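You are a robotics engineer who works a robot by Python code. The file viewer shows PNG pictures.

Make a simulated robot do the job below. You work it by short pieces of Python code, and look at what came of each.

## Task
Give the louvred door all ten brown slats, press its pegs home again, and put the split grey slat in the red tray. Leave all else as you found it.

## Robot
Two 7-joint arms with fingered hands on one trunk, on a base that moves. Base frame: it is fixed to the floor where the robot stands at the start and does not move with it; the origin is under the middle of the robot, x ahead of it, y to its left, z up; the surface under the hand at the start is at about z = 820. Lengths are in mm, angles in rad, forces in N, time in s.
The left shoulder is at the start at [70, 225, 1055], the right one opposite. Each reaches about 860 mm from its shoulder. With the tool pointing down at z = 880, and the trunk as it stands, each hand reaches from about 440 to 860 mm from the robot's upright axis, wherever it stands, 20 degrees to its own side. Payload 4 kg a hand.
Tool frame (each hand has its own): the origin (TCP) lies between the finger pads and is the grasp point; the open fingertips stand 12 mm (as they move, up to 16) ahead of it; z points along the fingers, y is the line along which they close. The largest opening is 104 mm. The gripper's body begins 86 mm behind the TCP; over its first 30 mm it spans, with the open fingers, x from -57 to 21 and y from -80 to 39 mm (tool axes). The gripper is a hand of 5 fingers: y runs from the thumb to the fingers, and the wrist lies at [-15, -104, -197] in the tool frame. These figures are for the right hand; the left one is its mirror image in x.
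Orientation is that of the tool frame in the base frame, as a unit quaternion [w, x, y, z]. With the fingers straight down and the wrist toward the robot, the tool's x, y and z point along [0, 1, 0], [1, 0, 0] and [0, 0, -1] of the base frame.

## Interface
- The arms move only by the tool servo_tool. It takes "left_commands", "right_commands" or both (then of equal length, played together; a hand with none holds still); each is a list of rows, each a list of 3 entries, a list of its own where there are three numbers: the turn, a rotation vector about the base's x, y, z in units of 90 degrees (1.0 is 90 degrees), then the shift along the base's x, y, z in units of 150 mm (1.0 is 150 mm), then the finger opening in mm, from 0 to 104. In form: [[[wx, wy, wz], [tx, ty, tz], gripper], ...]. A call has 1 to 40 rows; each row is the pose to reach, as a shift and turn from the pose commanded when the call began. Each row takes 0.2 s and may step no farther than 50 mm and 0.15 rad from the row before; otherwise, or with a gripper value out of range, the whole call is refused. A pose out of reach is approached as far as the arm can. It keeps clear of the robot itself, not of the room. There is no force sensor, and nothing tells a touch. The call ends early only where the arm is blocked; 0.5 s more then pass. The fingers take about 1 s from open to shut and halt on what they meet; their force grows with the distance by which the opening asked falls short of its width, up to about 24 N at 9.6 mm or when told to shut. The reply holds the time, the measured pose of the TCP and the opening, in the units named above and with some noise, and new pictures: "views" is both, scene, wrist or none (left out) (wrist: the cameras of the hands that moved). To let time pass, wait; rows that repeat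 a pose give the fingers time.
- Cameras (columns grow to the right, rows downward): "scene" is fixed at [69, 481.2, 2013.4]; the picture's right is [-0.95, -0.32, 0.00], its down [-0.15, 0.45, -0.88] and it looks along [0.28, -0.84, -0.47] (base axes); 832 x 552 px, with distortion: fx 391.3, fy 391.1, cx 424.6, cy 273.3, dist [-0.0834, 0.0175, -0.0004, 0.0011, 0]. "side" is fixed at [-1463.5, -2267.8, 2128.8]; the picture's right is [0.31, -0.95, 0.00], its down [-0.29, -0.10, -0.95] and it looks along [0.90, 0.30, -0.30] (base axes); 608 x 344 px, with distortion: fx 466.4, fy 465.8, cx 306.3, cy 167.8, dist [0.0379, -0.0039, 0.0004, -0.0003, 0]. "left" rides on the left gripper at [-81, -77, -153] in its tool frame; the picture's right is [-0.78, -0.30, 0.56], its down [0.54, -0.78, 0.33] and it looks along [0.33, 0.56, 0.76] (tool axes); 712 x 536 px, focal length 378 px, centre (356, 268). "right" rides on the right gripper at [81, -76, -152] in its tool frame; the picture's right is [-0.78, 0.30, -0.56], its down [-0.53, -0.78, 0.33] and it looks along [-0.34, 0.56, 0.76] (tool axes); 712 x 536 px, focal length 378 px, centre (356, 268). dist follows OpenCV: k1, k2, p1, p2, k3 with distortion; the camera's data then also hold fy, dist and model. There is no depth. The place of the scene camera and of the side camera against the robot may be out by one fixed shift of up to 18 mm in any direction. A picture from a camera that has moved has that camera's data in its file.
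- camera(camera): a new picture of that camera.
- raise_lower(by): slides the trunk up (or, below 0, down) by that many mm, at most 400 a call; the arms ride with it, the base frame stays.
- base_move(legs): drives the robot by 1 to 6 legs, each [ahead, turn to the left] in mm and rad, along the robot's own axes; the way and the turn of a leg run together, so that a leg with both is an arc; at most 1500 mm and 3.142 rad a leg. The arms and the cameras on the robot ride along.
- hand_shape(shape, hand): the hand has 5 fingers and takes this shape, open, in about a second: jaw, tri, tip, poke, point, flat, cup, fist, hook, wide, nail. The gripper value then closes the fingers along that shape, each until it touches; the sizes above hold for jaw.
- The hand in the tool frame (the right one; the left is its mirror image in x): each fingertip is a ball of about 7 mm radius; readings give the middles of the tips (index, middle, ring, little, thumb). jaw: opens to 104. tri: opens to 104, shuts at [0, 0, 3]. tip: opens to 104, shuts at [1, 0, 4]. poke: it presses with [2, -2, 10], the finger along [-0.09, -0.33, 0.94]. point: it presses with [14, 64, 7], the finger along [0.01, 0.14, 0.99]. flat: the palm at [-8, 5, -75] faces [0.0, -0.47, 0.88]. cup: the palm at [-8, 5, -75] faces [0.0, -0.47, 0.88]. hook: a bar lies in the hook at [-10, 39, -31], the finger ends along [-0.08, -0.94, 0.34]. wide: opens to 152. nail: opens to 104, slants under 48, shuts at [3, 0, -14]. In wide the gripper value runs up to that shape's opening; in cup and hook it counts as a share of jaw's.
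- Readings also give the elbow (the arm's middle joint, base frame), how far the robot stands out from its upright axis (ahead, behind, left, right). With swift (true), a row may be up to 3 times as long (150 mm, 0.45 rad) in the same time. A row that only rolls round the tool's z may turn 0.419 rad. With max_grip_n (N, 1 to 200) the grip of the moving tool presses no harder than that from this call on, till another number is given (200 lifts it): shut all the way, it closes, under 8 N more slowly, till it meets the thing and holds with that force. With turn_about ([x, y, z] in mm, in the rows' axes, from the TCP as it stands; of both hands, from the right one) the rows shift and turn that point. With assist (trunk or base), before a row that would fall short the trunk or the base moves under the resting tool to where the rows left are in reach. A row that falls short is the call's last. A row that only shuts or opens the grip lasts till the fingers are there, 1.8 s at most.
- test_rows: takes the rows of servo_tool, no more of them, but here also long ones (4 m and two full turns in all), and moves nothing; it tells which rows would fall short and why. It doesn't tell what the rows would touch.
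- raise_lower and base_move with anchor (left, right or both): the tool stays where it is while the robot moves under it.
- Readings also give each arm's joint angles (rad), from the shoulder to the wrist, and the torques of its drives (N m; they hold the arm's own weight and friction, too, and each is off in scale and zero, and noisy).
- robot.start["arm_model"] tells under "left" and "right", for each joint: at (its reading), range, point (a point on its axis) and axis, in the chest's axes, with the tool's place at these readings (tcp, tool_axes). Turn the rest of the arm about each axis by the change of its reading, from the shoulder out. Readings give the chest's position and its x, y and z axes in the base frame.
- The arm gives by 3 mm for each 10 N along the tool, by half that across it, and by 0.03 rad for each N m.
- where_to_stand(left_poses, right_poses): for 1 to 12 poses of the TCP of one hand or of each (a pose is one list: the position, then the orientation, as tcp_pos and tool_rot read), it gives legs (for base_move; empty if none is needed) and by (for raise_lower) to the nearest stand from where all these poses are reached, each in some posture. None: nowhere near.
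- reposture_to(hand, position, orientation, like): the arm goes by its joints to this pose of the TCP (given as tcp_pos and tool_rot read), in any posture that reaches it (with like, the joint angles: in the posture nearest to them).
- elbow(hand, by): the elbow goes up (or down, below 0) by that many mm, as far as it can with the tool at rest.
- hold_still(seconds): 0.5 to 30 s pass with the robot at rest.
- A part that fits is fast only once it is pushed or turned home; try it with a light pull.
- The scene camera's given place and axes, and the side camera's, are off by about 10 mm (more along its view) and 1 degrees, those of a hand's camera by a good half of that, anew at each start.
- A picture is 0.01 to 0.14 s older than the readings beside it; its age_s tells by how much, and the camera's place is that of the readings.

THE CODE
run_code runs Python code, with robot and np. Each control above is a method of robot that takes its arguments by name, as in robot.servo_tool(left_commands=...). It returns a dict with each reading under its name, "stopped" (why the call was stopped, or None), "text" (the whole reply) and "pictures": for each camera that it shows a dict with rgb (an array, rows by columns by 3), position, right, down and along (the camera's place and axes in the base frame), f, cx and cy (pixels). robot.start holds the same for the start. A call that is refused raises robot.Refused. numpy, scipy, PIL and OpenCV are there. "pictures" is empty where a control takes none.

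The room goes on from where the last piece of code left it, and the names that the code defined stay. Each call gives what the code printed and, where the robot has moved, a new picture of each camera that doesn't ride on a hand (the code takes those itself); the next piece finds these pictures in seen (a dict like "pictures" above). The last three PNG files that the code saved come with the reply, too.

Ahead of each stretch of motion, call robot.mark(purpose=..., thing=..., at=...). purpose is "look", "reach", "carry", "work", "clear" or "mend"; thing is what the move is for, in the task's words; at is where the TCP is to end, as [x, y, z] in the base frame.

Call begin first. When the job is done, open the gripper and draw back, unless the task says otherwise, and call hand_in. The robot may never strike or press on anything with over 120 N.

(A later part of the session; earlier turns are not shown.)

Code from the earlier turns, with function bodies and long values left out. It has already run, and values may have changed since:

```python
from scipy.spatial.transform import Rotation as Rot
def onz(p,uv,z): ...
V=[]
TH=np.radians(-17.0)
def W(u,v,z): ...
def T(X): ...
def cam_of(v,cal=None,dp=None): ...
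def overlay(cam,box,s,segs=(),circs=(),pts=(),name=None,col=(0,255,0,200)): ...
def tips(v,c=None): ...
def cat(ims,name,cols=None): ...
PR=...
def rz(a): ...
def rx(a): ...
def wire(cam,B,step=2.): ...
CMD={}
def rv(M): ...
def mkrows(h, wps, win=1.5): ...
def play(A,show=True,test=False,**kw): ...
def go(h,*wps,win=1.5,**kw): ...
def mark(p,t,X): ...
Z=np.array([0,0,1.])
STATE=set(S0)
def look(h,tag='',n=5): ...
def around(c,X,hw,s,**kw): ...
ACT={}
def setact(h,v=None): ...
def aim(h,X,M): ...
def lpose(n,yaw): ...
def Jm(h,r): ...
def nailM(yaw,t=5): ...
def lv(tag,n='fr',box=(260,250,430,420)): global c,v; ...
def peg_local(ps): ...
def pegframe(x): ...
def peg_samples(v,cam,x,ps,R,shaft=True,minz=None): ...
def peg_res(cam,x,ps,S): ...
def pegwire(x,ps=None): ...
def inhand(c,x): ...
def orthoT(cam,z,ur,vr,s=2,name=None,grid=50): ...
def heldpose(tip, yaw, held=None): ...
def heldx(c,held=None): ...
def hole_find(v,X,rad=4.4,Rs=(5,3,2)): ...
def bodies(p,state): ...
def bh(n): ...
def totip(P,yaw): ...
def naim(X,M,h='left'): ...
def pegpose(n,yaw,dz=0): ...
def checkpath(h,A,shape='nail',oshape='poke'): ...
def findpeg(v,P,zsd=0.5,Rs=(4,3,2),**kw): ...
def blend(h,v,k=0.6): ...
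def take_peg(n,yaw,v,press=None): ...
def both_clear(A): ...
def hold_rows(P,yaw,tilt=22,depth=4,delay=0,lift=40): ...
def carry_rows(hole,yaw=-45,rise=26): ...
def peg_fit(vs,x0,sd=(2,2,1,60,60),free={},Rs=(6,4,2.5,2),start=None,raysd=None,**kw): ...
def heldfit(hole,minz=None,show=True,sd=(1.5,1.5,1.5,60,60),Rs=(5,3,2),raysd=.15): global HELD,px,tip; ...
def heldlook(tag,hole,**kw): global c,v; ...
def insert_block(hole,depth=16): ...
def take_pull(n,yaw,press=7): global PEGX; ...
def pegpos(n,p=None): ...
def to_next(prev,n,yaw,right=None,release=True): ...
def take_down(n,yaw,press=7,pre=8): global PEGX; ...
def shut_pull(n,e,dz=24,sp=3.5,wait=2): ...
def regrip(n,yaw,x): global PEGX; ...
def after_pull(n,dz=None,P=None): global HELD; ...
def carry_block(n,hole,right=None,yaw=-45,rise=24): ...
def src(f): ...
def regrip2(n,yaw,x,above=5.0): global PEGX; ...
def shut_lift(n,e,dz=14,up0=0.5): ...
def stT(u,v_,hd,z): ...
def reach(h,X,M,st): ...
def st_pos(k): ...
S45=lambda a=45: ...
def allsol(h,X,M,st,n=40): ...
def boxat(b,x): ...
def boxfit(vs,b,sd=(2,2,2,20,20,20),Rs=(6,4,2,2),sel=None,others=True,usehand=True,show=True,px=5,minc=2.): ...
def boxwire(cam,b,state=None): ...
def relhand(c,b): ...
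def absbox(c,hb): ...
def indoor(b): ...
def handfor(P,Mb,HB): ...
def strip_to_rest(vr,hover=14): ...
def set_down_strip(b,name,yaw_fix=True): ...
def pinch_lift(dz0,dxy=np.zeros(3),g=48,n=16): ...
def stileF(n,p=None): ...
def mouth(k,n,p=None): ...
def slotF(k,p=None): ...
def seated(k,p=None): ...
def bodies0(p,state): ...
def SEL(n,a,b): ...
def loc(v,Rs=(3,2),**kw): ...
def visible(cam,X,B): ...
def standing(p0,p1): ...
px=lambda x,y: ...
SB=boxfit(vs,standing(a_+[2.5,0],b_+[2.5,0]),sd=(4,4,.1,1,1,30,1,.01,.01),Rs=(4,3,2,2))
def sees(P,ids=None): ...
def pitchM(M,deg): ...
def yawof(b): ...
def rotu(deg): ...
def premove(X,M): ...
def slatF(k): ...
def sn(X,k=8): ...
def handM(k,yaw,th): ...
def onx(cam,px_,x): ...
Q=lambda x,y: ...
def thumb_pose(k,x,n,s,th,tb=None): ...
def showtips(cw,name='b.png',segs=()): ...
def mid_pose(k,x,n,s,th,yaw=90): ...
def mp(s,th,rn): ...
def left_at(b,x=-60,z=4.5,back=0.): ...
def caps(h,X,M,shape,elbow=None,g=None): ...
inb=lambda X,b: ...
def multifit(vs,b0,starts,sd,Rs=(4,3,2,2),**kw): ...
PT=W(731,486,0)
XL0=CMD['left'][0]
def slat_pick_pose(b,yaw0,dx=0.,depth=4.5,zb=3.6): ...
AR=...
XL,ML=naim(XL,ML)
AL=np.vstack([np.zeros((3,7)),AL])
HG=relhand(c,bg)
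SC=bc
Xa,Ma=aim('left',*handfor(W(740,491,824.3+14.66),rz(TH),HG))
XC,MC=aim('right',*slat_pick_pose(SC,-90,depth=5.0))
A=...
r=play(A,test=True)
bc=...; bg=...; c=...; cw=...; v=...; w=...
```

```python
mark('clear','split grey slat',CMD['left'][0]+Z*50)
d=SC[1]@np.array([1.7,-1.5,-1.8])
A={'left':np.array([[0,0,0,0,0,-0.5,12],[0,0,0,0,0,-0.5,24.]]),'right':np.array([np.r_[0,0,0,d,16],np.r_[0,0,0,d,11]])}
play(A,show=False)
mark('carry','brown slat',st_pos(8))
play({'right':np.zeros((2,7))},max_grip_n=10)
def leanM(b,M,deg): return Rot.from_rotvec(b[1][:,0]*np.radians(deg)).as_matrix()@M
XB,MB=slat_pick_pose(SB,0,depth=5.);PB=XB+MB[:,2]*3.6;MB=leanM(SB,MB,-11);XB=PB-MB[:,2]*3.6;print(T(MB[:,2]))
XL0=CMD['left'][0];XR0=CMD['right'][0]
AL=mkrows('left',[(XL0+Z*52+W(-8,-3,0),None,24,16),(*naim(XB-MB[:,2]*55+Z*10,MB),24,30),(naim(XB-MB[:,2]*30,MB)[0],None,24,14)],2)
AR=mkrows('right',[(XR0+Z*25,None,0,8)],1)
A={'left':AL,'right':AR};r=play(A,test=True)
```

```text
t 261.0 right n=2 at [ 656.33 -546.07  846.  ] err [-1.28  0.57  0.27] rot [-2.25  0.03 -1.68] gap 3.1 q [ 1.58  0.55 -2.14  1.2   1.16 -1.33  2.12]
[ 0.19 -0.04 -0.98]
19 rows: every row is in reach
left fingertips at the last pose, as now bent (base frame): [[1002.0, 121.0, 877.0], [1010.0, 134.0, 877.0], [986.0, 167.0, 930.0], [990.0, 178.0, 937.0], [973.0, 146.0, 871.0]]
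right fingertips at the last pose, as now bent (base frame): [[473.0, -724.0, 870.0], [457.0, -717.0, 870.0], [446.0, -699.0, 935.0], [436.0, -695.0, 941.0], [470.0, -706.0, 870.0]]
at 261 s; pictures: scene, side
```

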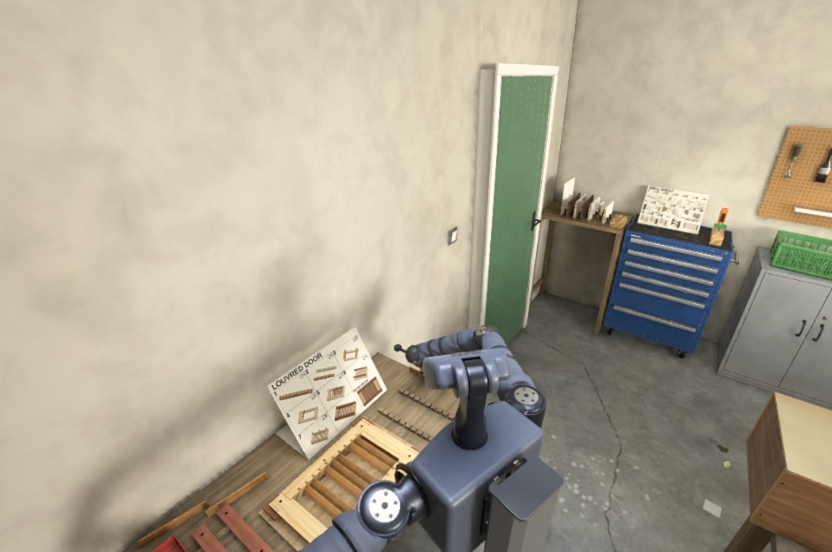

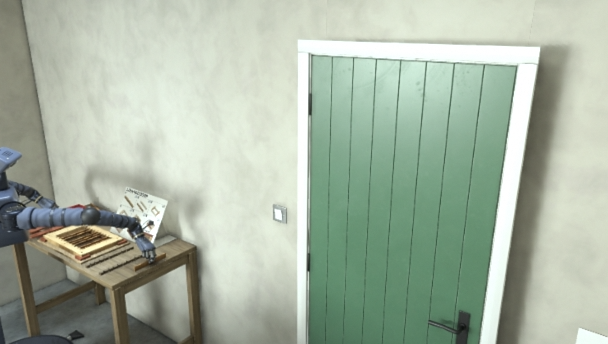

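```python
w=look('right','C held',6);cw=cam_of(w)
SH=np.array([98.9,2.53,14.55]);SC=(SC[0],SC[1],SH)
bc=boxfit([w],SC,sd=(1,2,1,80,20,30),Rs=(5,3,2,2));HC=relhand(cw,bc);print(HC,w['r']['right_fingertips'])
for n in 'nf':
    m=mouth(8,n);print(n,'lower lip',sn(m-slotF(8)[1][:,1]*PR['gw']/2),'upper lip',sn(m+slotF(8)[1][:,1]*PR['gw']/2))
def slat_target(k,s0,n0=0.,dl=5.,x0=0.):
    o,M=slatF(k);R=M@rx(-np.radians(dl));return o+M@np.array([x0,n0,s0])+R@np.array([0,SH[1],SH[2]]),R
def corners(b,k):
    return [sn(b[0]+b[1]@(b[2]*[sx,-1,-1]),k) for sx in(-1,1)],np.degrees(-rv(slatF(k)[1].T@b[1])[0])
XR,MR=handfor(*slat_target(8,17,2.0),HC);S_=slatF(8)[1][:,2];print(T(XR),T(MR[:,2]))
AR=mkrows('right',[(XR0+Z*30,None,0,10),(XR0*0.85+XR*0.15+Z*75,None,0,25),(XR+Z*32+S_*10,MR,0,34),(XR+Z*8+S_*3,None,0,16),(XR,None,0,6)],2)
A={'left':AL,'right':AR};r=play(A,test=True)
overlay(cw,(100,180,500,480),3,boxwire(cw,bc),name='b.png')
```

```text
boxfit [ -0.45  -0.25   0.07 -60.94   5.08 -11.34] sd [ 0.28  0.41  0.81 10.37 11.46  5.75] [78] med 0.52 in 0.60
(array([-0.83, -1.42, 11.73]), array([[ 1.  ,  0.01,  0.01],
       [ 0.01, -1.  , -0.06],
       [ 0.01,  0.06, -1.  ]]), array([98.9 ,  2.53, 14.55])) [[8.7, 7.5, 3.1], [-9.7, 6.4, 3.1], [-25.5, -7.5, -62.0], [-35.7, -7.3, -68.1], [-0.5, -7.3, 2.0]]
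n lower lip [-95.6   -0.34   5.87] upper lip [-95.6    5.47   0.26]
f lower lip [95.6  -0.34  5.87] upper lip [95.6   5.47  0.26]
[ 586.66 -107.28  889.61] [ 0.01  0.67 -0.74]
23 rows: every row is in reach
left fingertips at the last pose, as now bent (base frame): [[1002.0, 121.0, 877.0], [1010.0, 134.0, 877.0], [986.0, 167.0, 930.0], [990.0, 178.0, 937.0], [973.0, 146.0, 871.0]]
right fingertips at the last pose, as now bent (base frame): [[535.0, -279.0, 884.0], [519.0, -273.0, 885.0], [493.0, -300.0, 942.0], [482.0, -300.0, 947.0], [530.0, -265.0, 895.0]]
at 261 s; pictures: scene, side, b.png
```

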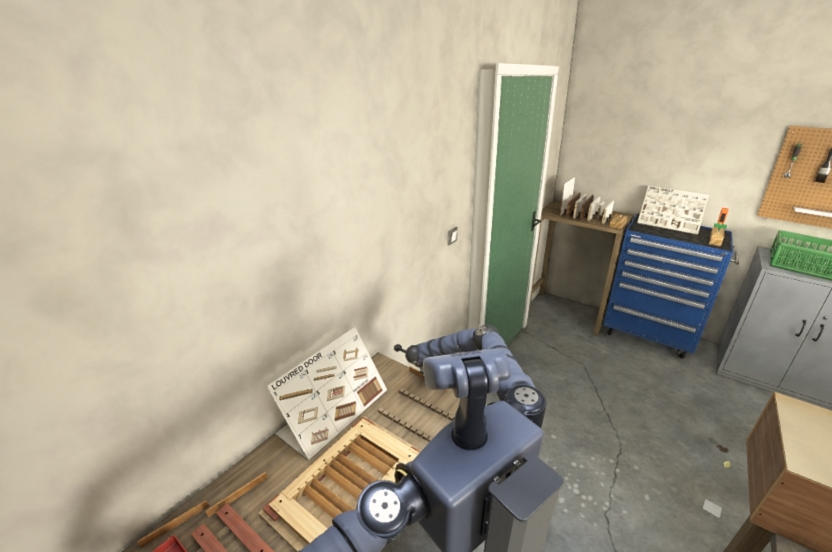

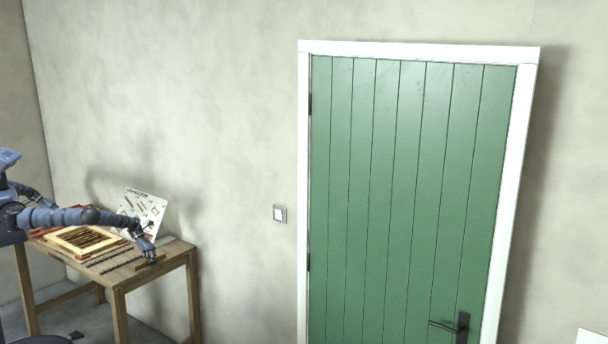

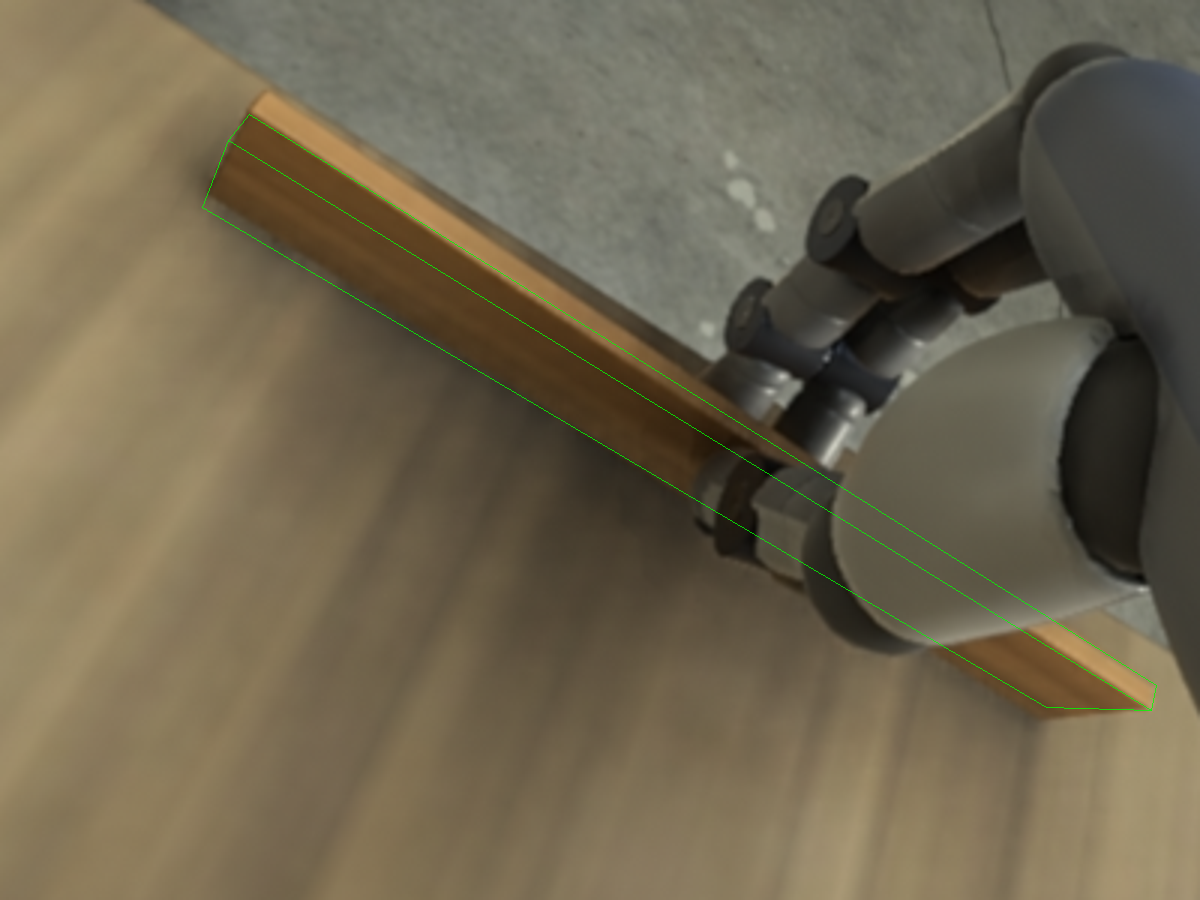

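```python
bc=multifit([w],SC,[[0,0,0,rx_,0,z_] for rx_ in(-40,40) for z_ in(-45,-30,-15)],(1,2,1,80,20,30),Rs=(5,3,2,2));HC=relhand(cw,bc);print(HC)
overlay(cw,(100,180,500,480),2.5,boxwire(cw,bc),name='a.png')
XR,MR=handfor(*slat_target(8,18,2.0),HC)
AR=mkrows('right',[(XR0+Z*30,None,0,10),(XR0*0.85+XR*0.15+Z*75,None,0,25),(XR+Z*32+S_*10,MR,0,34),(XR+Z*8+S_*3,None,0,16),(XR,None,0,6)],2)
A={'left':AL,'right':AR};r=play(A,test=True)
if 'every row' in r['text']:
    play(A);w=look('right','C over 8',8);cw=loc(w);v=look('left','over B',6);c=cam_of(v)
    bc=multifit([w],absbox(cw,HC),[[0,0,0,rx_,0,z_] for rx_ in(-40,40) for z_ in(-15,0,15)],(1,2,1,80,20,30),Rs=(5,3,2,2));print(corners(bc,8),relhand(cw,bc))
    cat([overlay(cw,(60,150,520,480),2.2,boxwire(cw,bc,STATE)),overlay(c,(100,100,712,536),1.45,boxwire(c,SB),tips(v))],'b.png')
```

```text
[145, 99, 37, 145, 145, 145]
(array([-0.19, -0.21, 12.13]), array([[ 1.  ,  0.03,  0.  ],
       [ 0.03, -1.  ,  0.06],
       [ 0.  , -0.06, -1.  ]]), array([98.9 ,  2.53, 14.55]))
23 rows: every row is in reach
left fingertips at the last pose, as now bent (base frame): [[1002.0, 121.0, 877.0], [1010.0, 134.0, 877.0], [986.0, 167.0, 930.0], [990.0, 178.0, 937.0], [973.0, 146.0, 871.0]]
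right fingertips at the last pose, as now bent (base frame): [[534.0, -278.0, 887.0], [518.0, -273.0, 887.0], [494.0, -294.0, 948.0], [483.0, -294.0, 953.0], [530.0, -264.0, 896.0]]
t 266.1 left n=23 at [906.97 420.55 877.1 ] err [-0.35  1.74  0.38] rot [ 0.64 -0.77  1.86] gap 23.1 q [ 1.38  1.2  -1.89  0.86  2.45 -0.41 -0.77]
t 266.1 right n=23 at [ 583.09 -104.7   894.3 ] err [-2.96  1.6   1.99] rot [0.38 0.35 0.96] gap 3.0 q [ 1.54  0.23 -1.81  1.72  1.48 -1.34  2.76]

128 right C over 8 (894, 0.21) [ 0.42  0.27 -0.21 -0.63 -1.13  2.41]
[158, 158, 157, 159, 158, 157]
([array([-100.65,    4.8 ,   18.59]), array([97.14,  3.72, 17.95])], np.float64(4.833607416752682)) (array([ 0.12, -0.29, 12.14]), array([[ 1.  ,  0.04,  0.  ],
       [ 0.04, -1.  ,  0.06],
       [ 0.01, -0.06, -1.  ]]), array([98.9 ,  2.53, 14.55]))
at 266 s; pictures: scene, side, a.png
```

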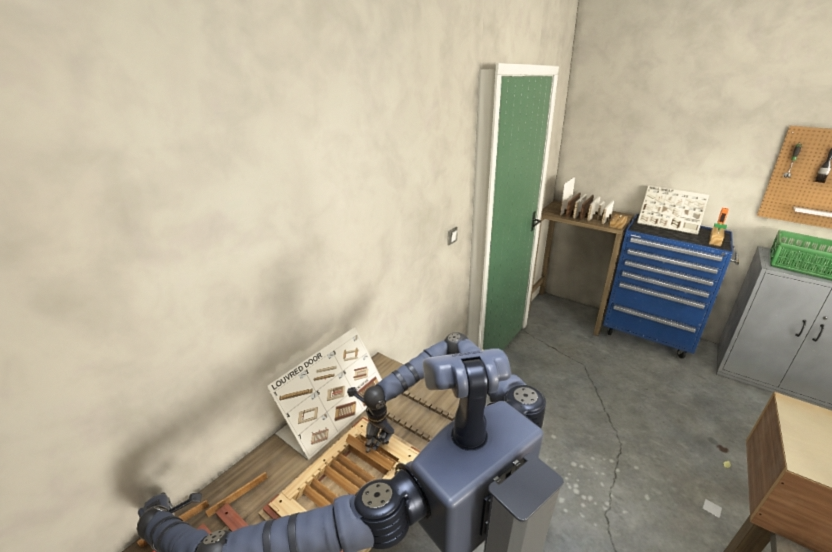

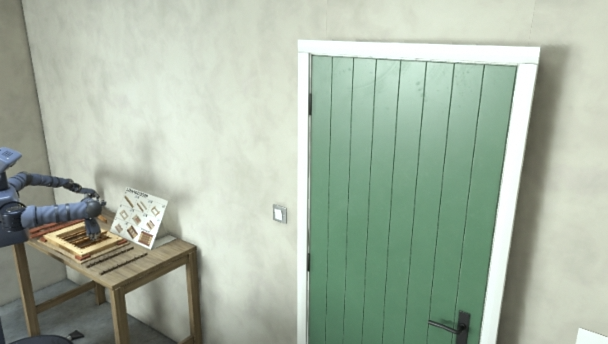

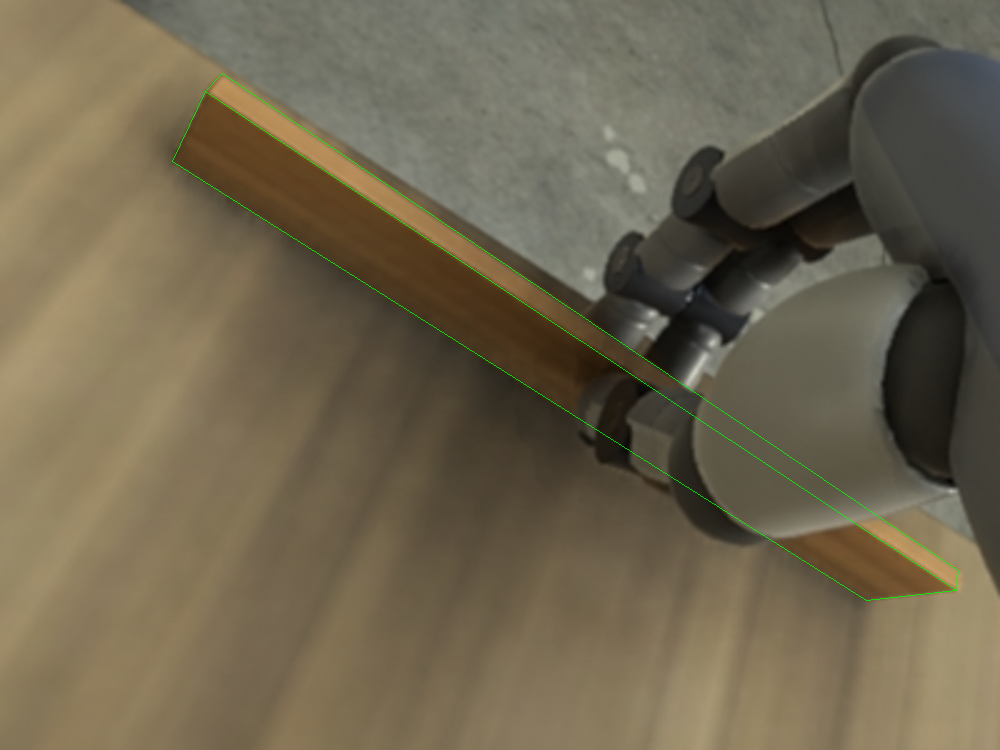

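```python
def ends_pic(cam,b,name='b.png',state=None,hw=42,s=9):
    st_=STATE if state is None else state;sg=boxwire(cam,b,st_)
    B=bodies(PR,st_);gs=wire(cam,{**{k:x for k,x in B.items() if k.startswith('mouth')},'obj':b})
    ims=[around(cam,b[0]+b[1]@(b[2]*[sx,0,-0.6]),hw,s,segs=sg+gs) for sx in(-1,1)]+[around(cam,b[0]+b[1]@(b[2]*[sx,0,-0.6]),hw,s) for sx in(-1,1)]
    cat(ims,name,2)
def slatlook(h,k,HB_,tag,starts=None,n=8):
    v_=look(h,tag,n);cam=loc(v_)
    b=multifit([v_],absbox(cam,HB_),starts or [[0,0,0,0,0,z_] for z_ in(-12,0,12)],(1,1.5,1.5,60,25,25),Rs=(4,3,2,2))
    cs,dl=corners(b,k);print('lower edge ends',cs,'mid x %.2f'%((cs[0][0]+cs[1][0])/2),'steeper by %.1f'%dl)
    return v_,cam,b,relhand(cam,b)
overlay(c,(100,100,712,536),1.8,boxwire(c,SB),tips(v),name='a.png')
HC=relhand(cw,bc);blend('right',w,0.8)
X1,M1=aim('right',*handfor(*slat_target(8,12,1.4),HC));X2,_=aim('right',*handfor(*slat_target(8,7.0,1.2),HC))
go('right',(X1,M1,0,4),(X2,None,0,4),win=1)
w,cw,bc,HC=slatlook('right',8,HC,'C at mouth');ends_pic(cw,bc)
```

```text
t 267.4 right n=4 at [586.28 -99.75 883.2 ] err [-1.    0.6   0.75] rot [ 3.2  6.7 -1.4] gap 3.0 q [ 1.52  0.21 -1.82  1.7   1.46 -1.33  2.77]

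130 right C at mouth (917, 0.18) [-0.12 -0.27  0.9  -0.64 -1.07  1.81]
[156, 157, 157]
lower edge ends [array([-99.14,   1.89,   7.95]), array([98.66,  0.95,  7.47])] mid x -0.24 steeper by 4.8
at 267 s; pictures: scene, side, a.png, b.png
```

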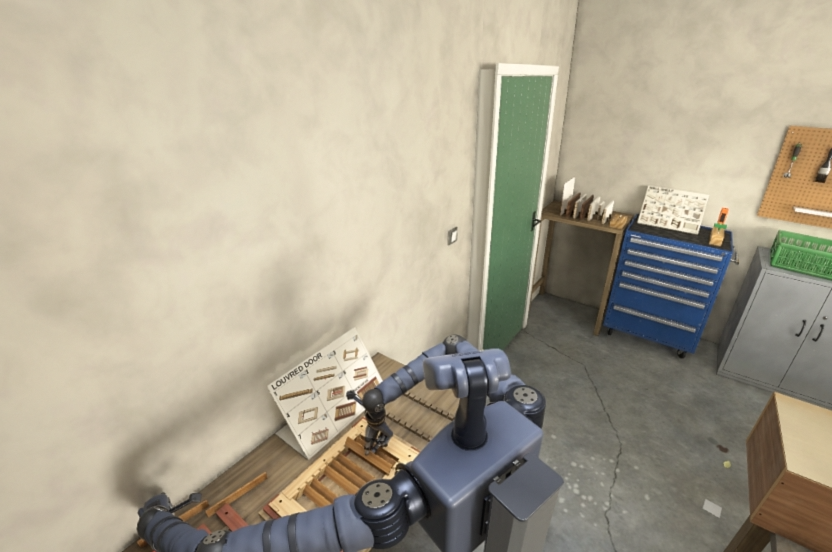

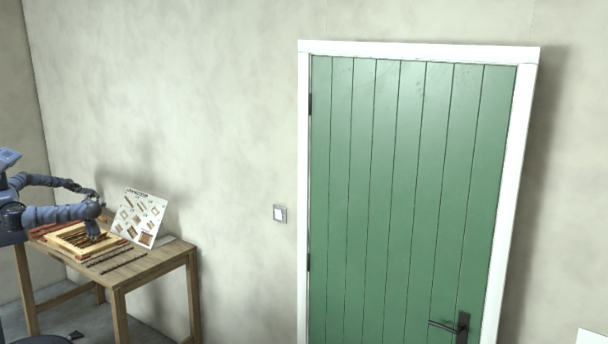

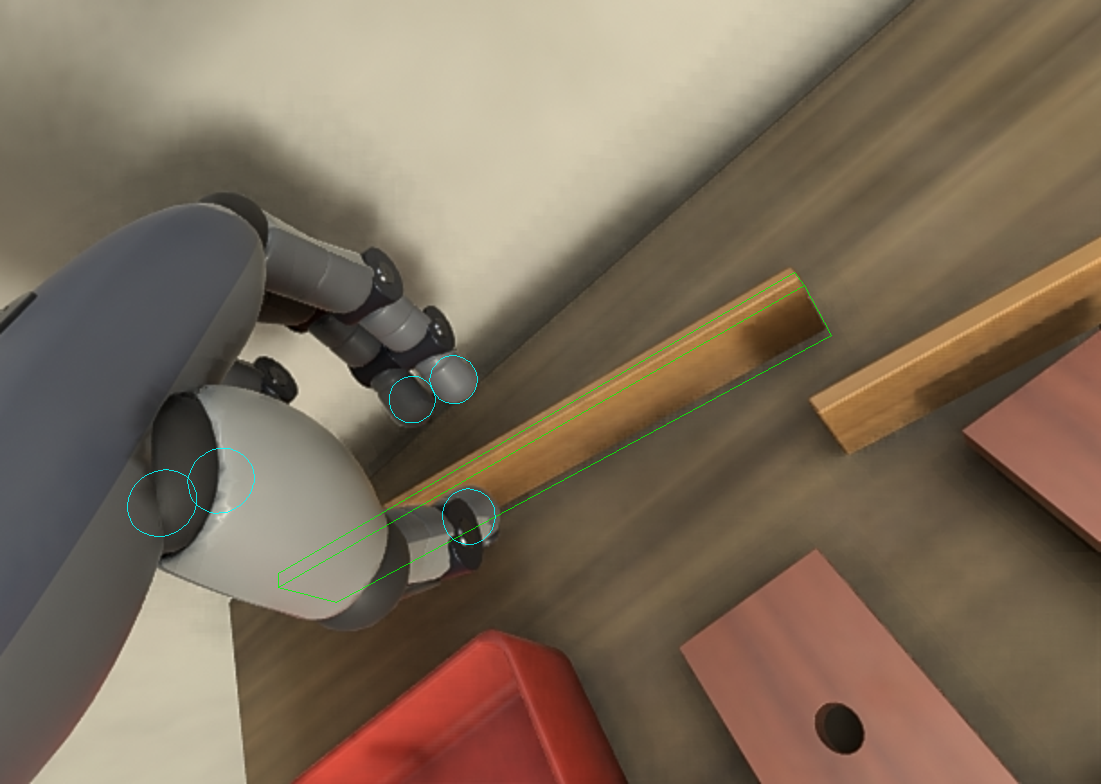

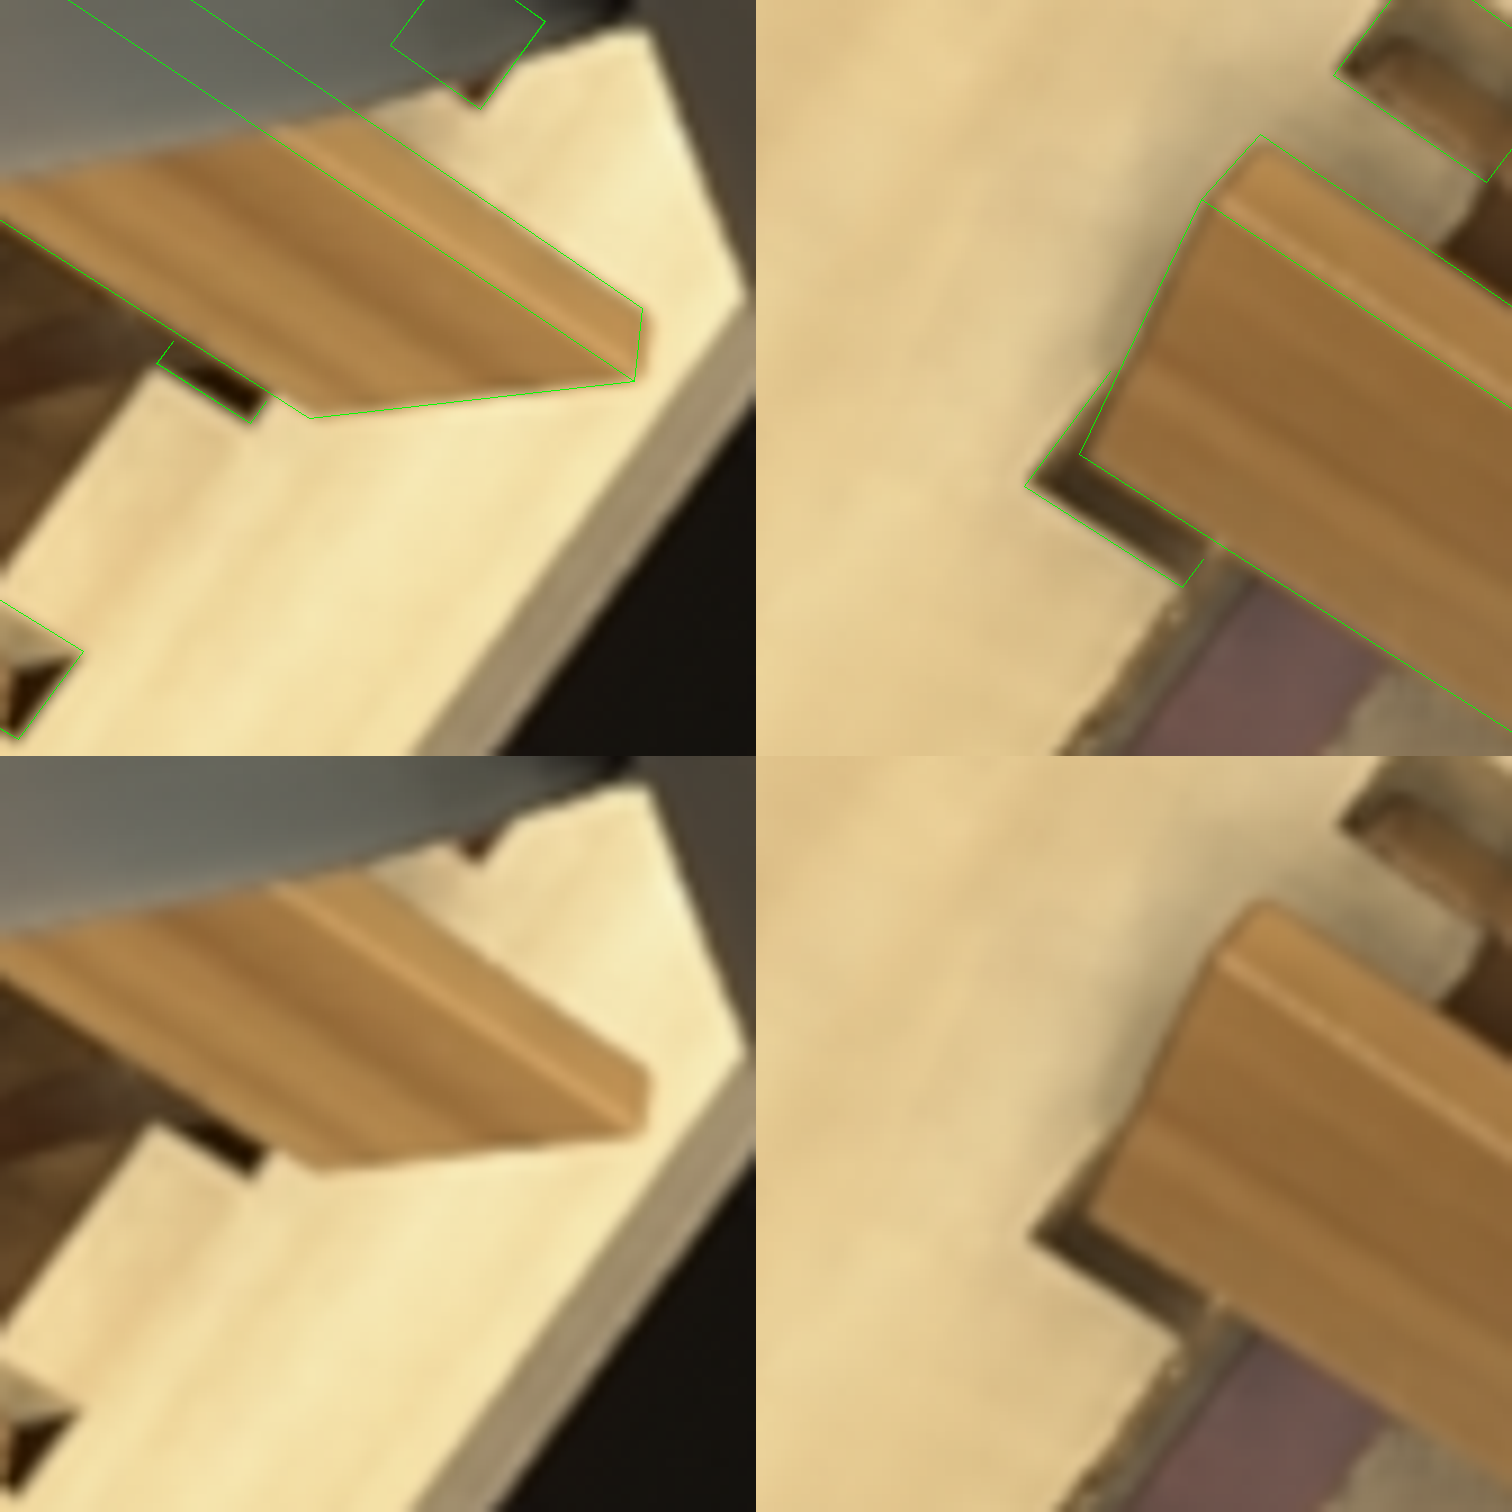

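```python
setact('right',w);mark('work','brown slat',handfor(*slat_target(8,-7,-0.5,3.5,0.2),HC)[0])
X1,M1=aim('right',*handfor(*slat_target(8,3.5,-0.3,4.5,0.2),HC));X2,M2=aim('right',*handfor(*slat_target(8,0,-0.8,4,0.2),HC));X3,M3=aim('right',*handfor(*slat_target(8,-7.5,-0.6,3,0.2),HC))
go('right',(X1,M1,0,2.5),(X2,M2,0,2.5),(X3,M3,0,3),win=1)
w,cw,bc,HC2=slatlook('right',8,HC,'C in');print(HC2);ends_pic(cw,bc)
```

```text
t 269.1 right n=7 at [586.64 -93.05 873.1 ] err [-0.98 -1.12  3.46] rot [-4.49  0.95 -3.59] gap 3.1 q [ 1.5   0.2  -1.82  1.69  1.43 -1.3   2.77]

131 right C in (967, 0.22) [ 0.54  0.33 -0.03 -0.01 -2.23  2.2 ]
[151, 150, 149]
lower edge ends [array([-98.72,   0.52,  -4.49]), array([99.07, -1.01, -5.97])] mid x 0.18 steeper by 4.4
(array([ 0.01, -0.57, 11.88]), array([[ 1.  ,  0.05,  0.02],
       [ 0.05, -1.  ,  0.04],
       [ 0.02, -0.04, -1.  ]]), array([98.9 ,  2.53, 14.55]))
at 269 s; pictures: scene, side, b.png
```

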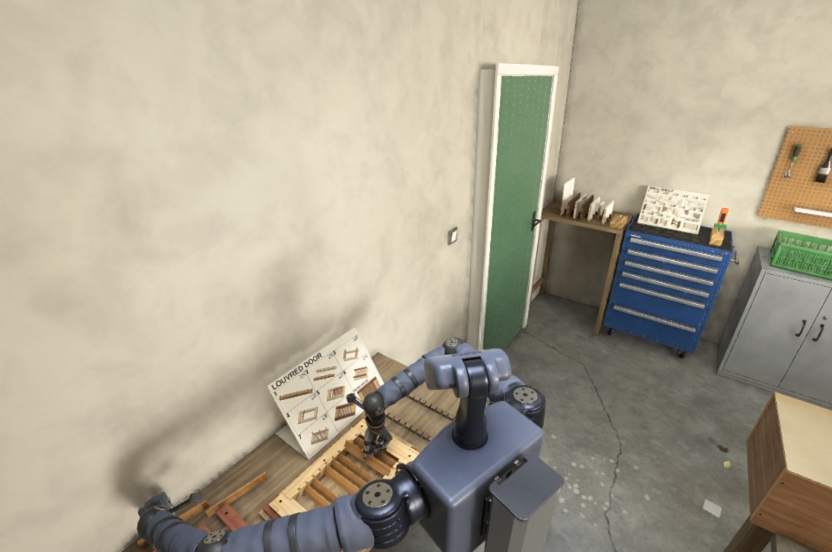

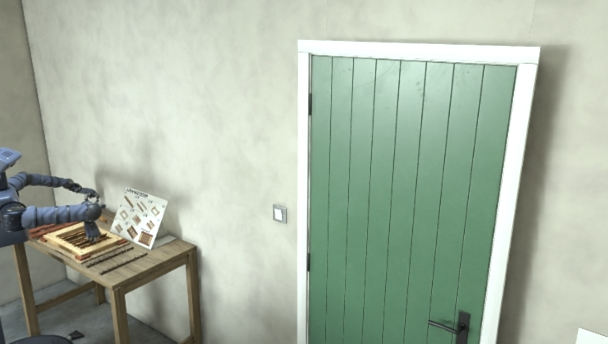

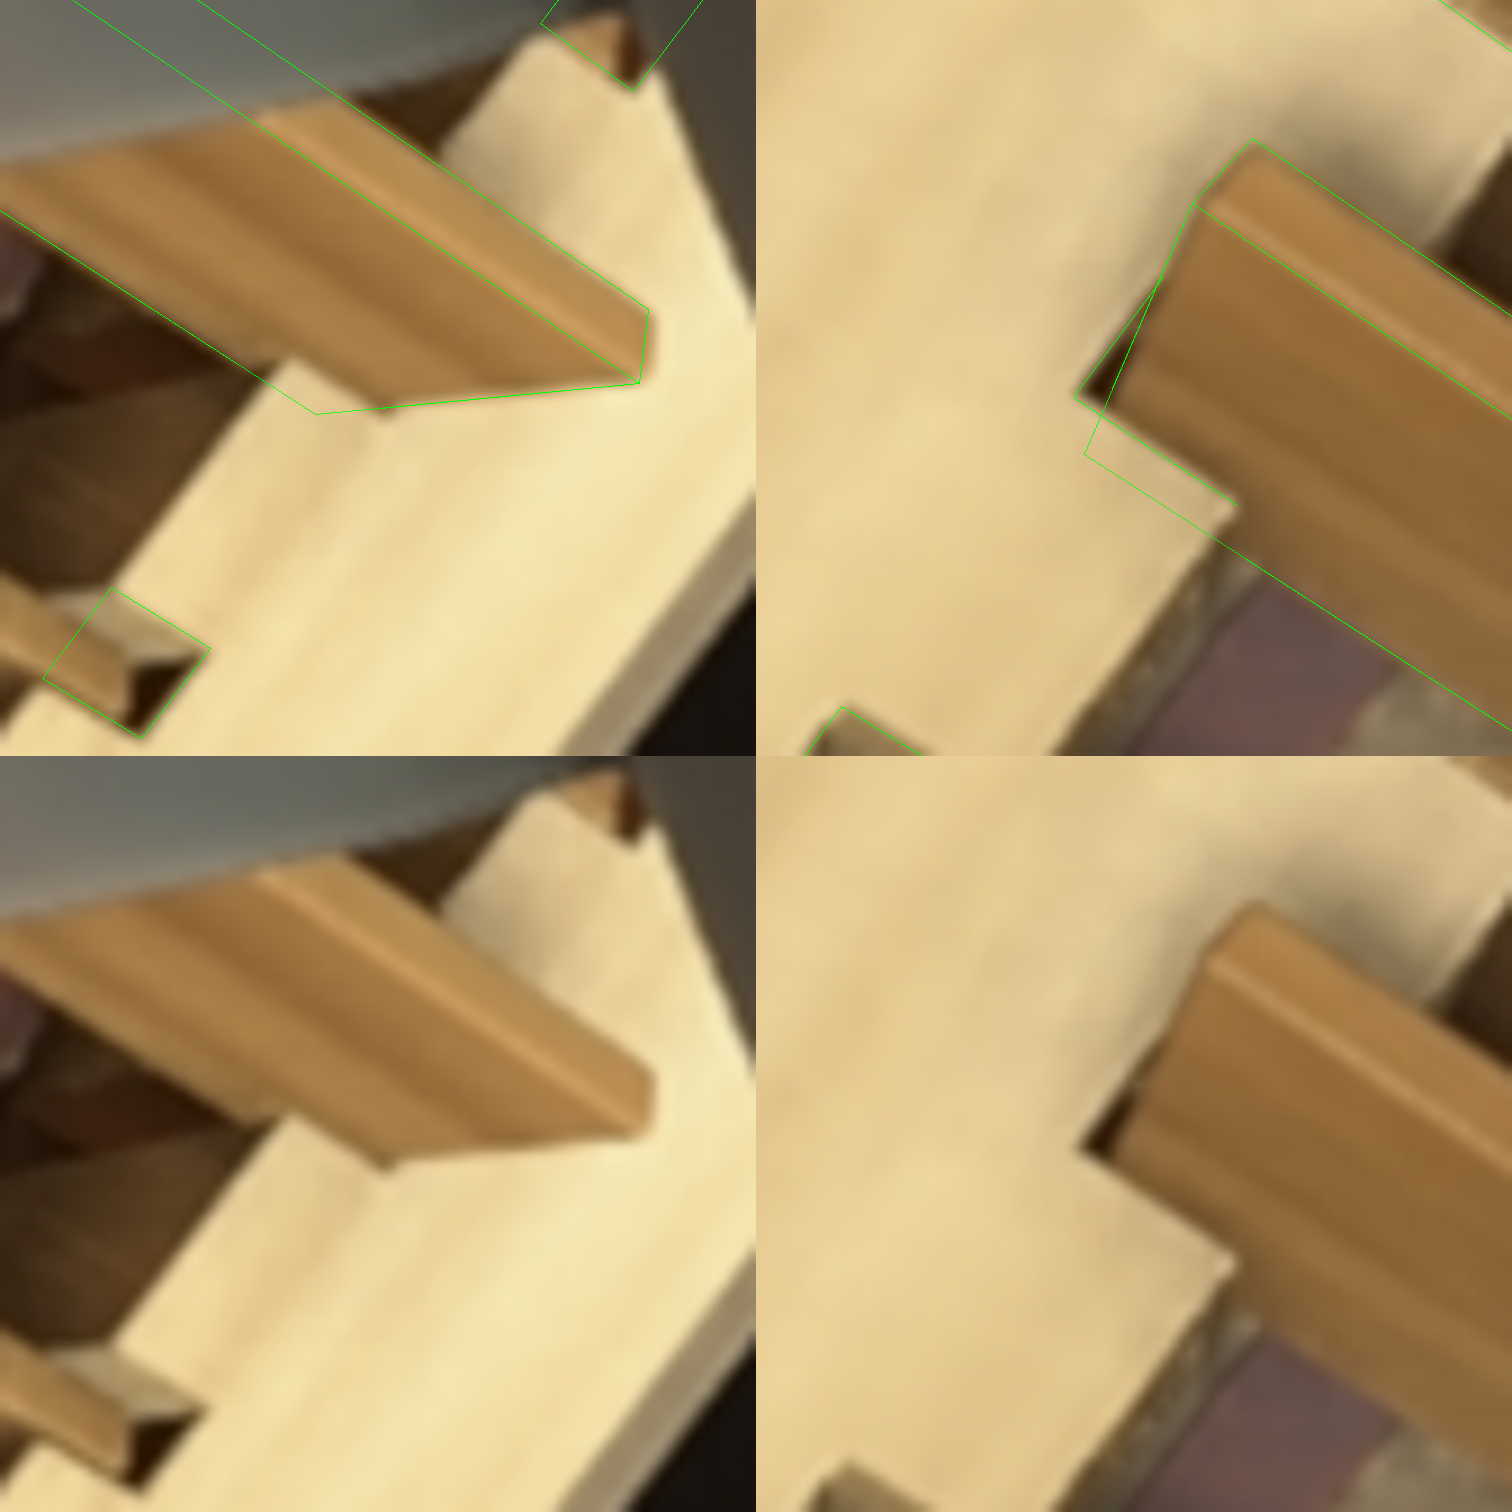

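```python
o8,M8=slatF(8);mark('clear','brown slat',CMD['right'][0]+M8[:,2]*12)
d=M8[:,1]*3.5+M8[:,2]*1.5
r=play({'right':np.array([np.r_[0,0,0,d*0.5,8],np.r_[0,0,0,d,13],np.r_[0,0,0,d+M8[:,2]*3+M8[:,1]*1,13]])})
w=look('right','C released',6);cw=loc(w)
overlay(cw,(60,150,520,480),3.2,boxwire(cw,seated(8),STATE),name='b.png')
```

```text
t 270.1 right n=3 at [585.6  -91.38 879.2 ] err [-2.01  0.43  3.2 ] rot [-2.16 -1.87 -0.34] gap 11.3 q [ 1.5   0.2  -1.81  1.7   1.44 -1.31  2.78]

132 right C released (979, 0.2) [ 0.16  0.03 -0.06 -0.67 -0.95  1.41]
at 270 s; pictures: scene, side, b.png
```

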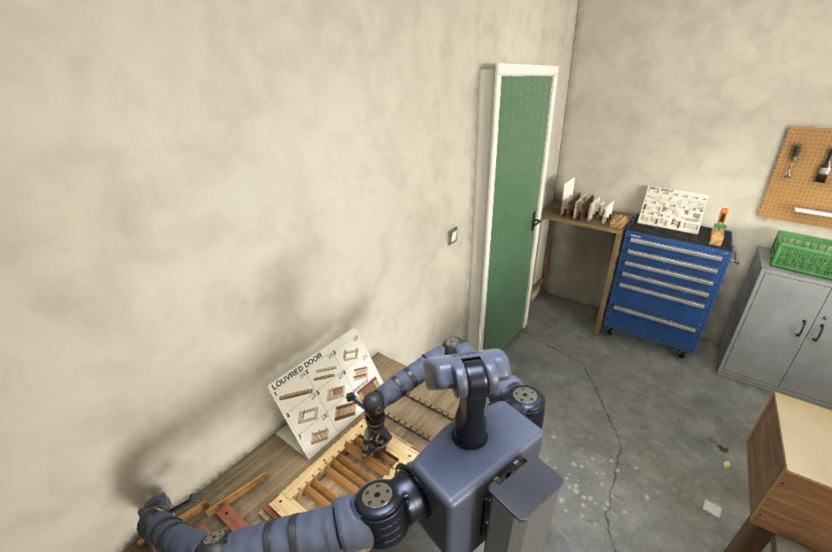

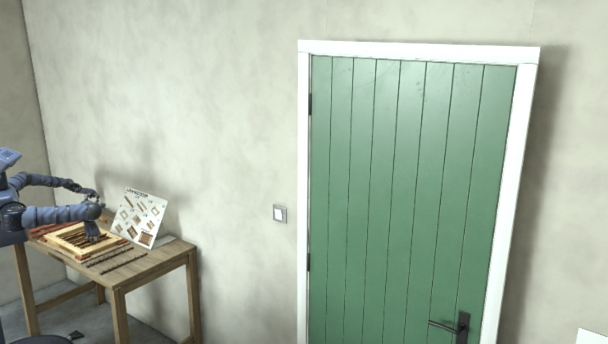

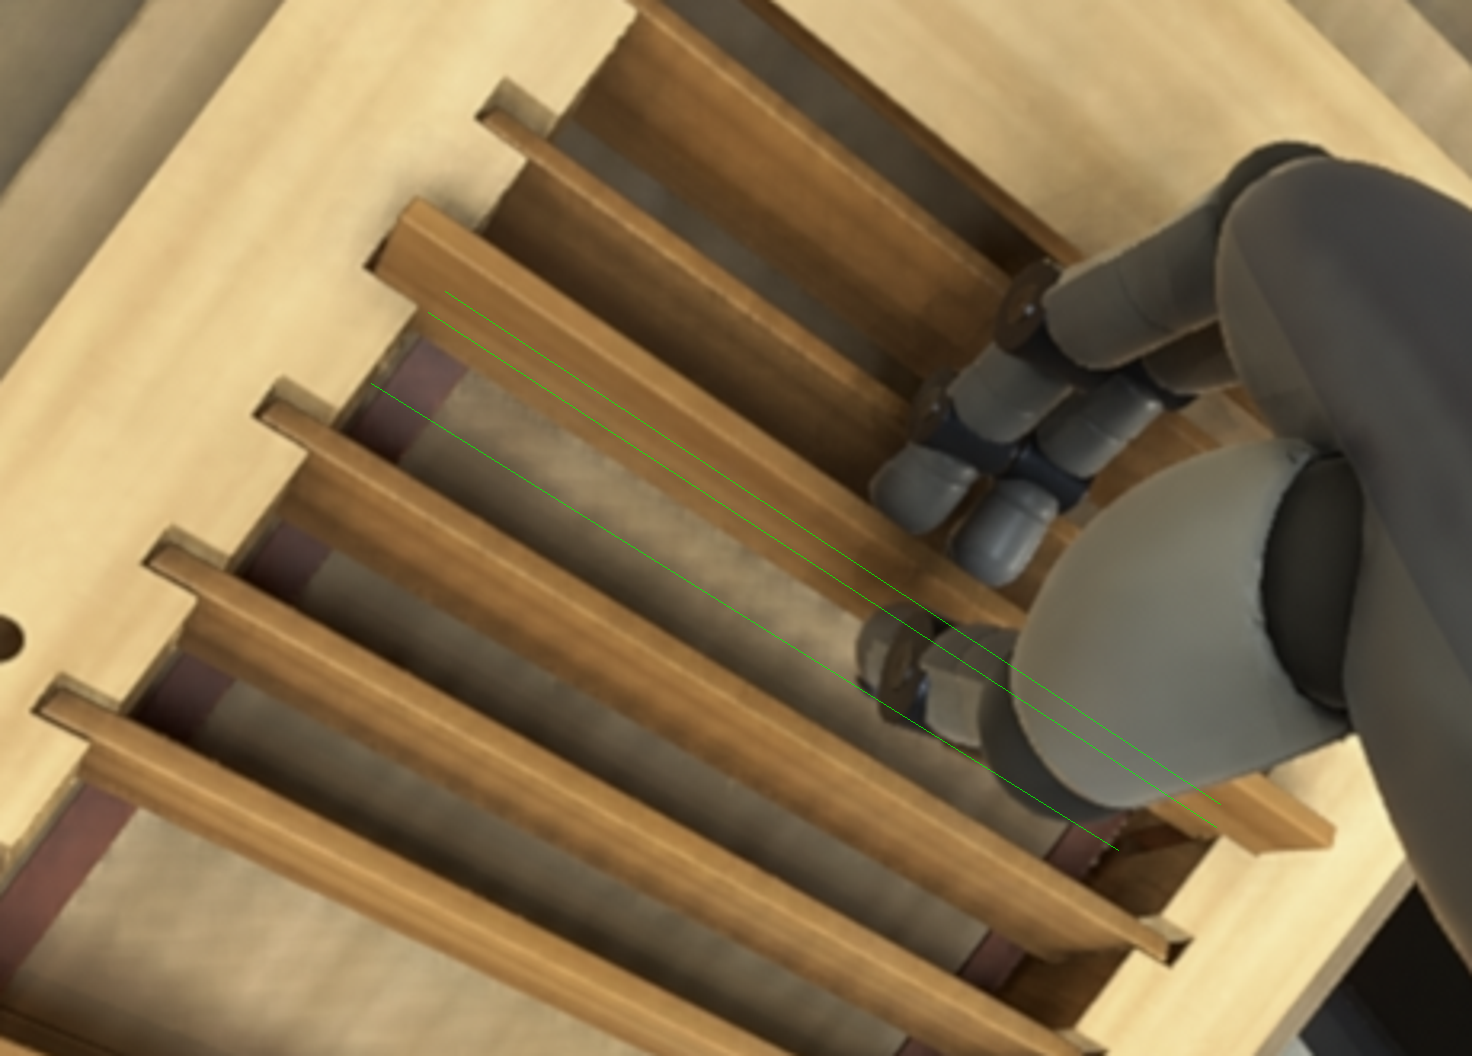

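```python
def partly(k,vs,ups=(8,12,16,20,23)):
    b0=seated(k);b0=(b0[0],b0[1],SH)
    b=multifit(vs,b0,[[0,0,s_,0,a,0] for s_ in ups for a in(-15,15)],(1.2,.3,3,12,20,2),Rs=(4,3,2,2))
    tp=[sn(b[0]+b[1]@(b[2]*[sx,0,1]),k) for sx in(-1,0,1)];print('top edge',tp);return b,tp
bc,tp=partly(8,[w])
print([sn(t[0]) for t in tips(w)],w['r']['right_fingertips'])
overlay(cw,(60,150,520,480),2.6,boxwire(cw,bc,STATE),tips(w),name='b.png')
```

```text
[45, 45, 45, 33, 74, 74, 32, 73, 75, 75]
top edge [array([-98.45,   2.11,  22.5 ]), array([ 0.44,  2.16, 23.17]), array([99.34,  2.21, 23.84])]
[array([ 8.89, -4.72, 21.72]), array([-8.54, -4.75, 23.32]), array([-25.7 ,  20.69,  87.48]), array([-38.58,  21.05,  93.93]), array([-1.06, 21.21, 19.95])] [[8.2, 13.3, 4.0], [-9.2, 12.7, 2.2], [-24.7, -5.8, -64.7], [-37.5, -6.0, -71.3], [-0.5, -13.1, 2.6]]
at 270 s; pictures: b.png
```

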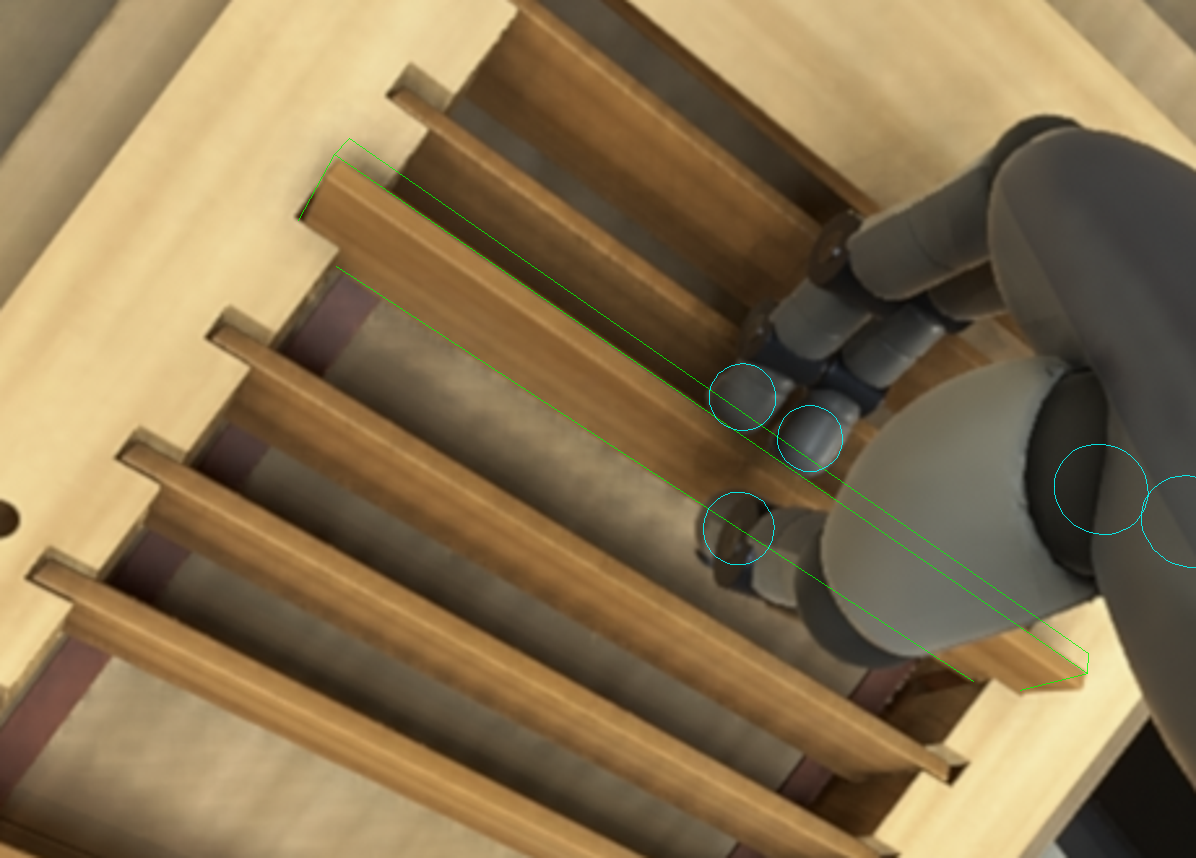

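```python
bprev=absbox(cam_of(V[131]),HC2)
bc=multifit([w],bprev,[[0,y_,z_,0,0,0] for y_ in(-1,1) for z_ in(-6,-3,0)],(1.2,1.5,3,60,20,10),Rs=(4,3,2,2))
print(corners(bc,8),[sn(bc[0]+bc[1]@(bc[2]*[sx,0,1])) for sx in(-1,0,1)])
overlay(cw,(60,150,520,480),2.6,boxwire(cw,bc,STATE),tips(w),name='b.png')
```

```text
[132, 133, 91, 134, 134, 133]
([array([-98.49,   0.12,  -7.54]), array([99.31, -1.2 , -8.42])], np.float64(6.647197149643936)) [array([-98.32,   6.  ,  21.07]), array([ 0.58,  5.34, 20.63]), array([99.47,  4.69, 20.19])]
at 270 s; pictures: b.png
```

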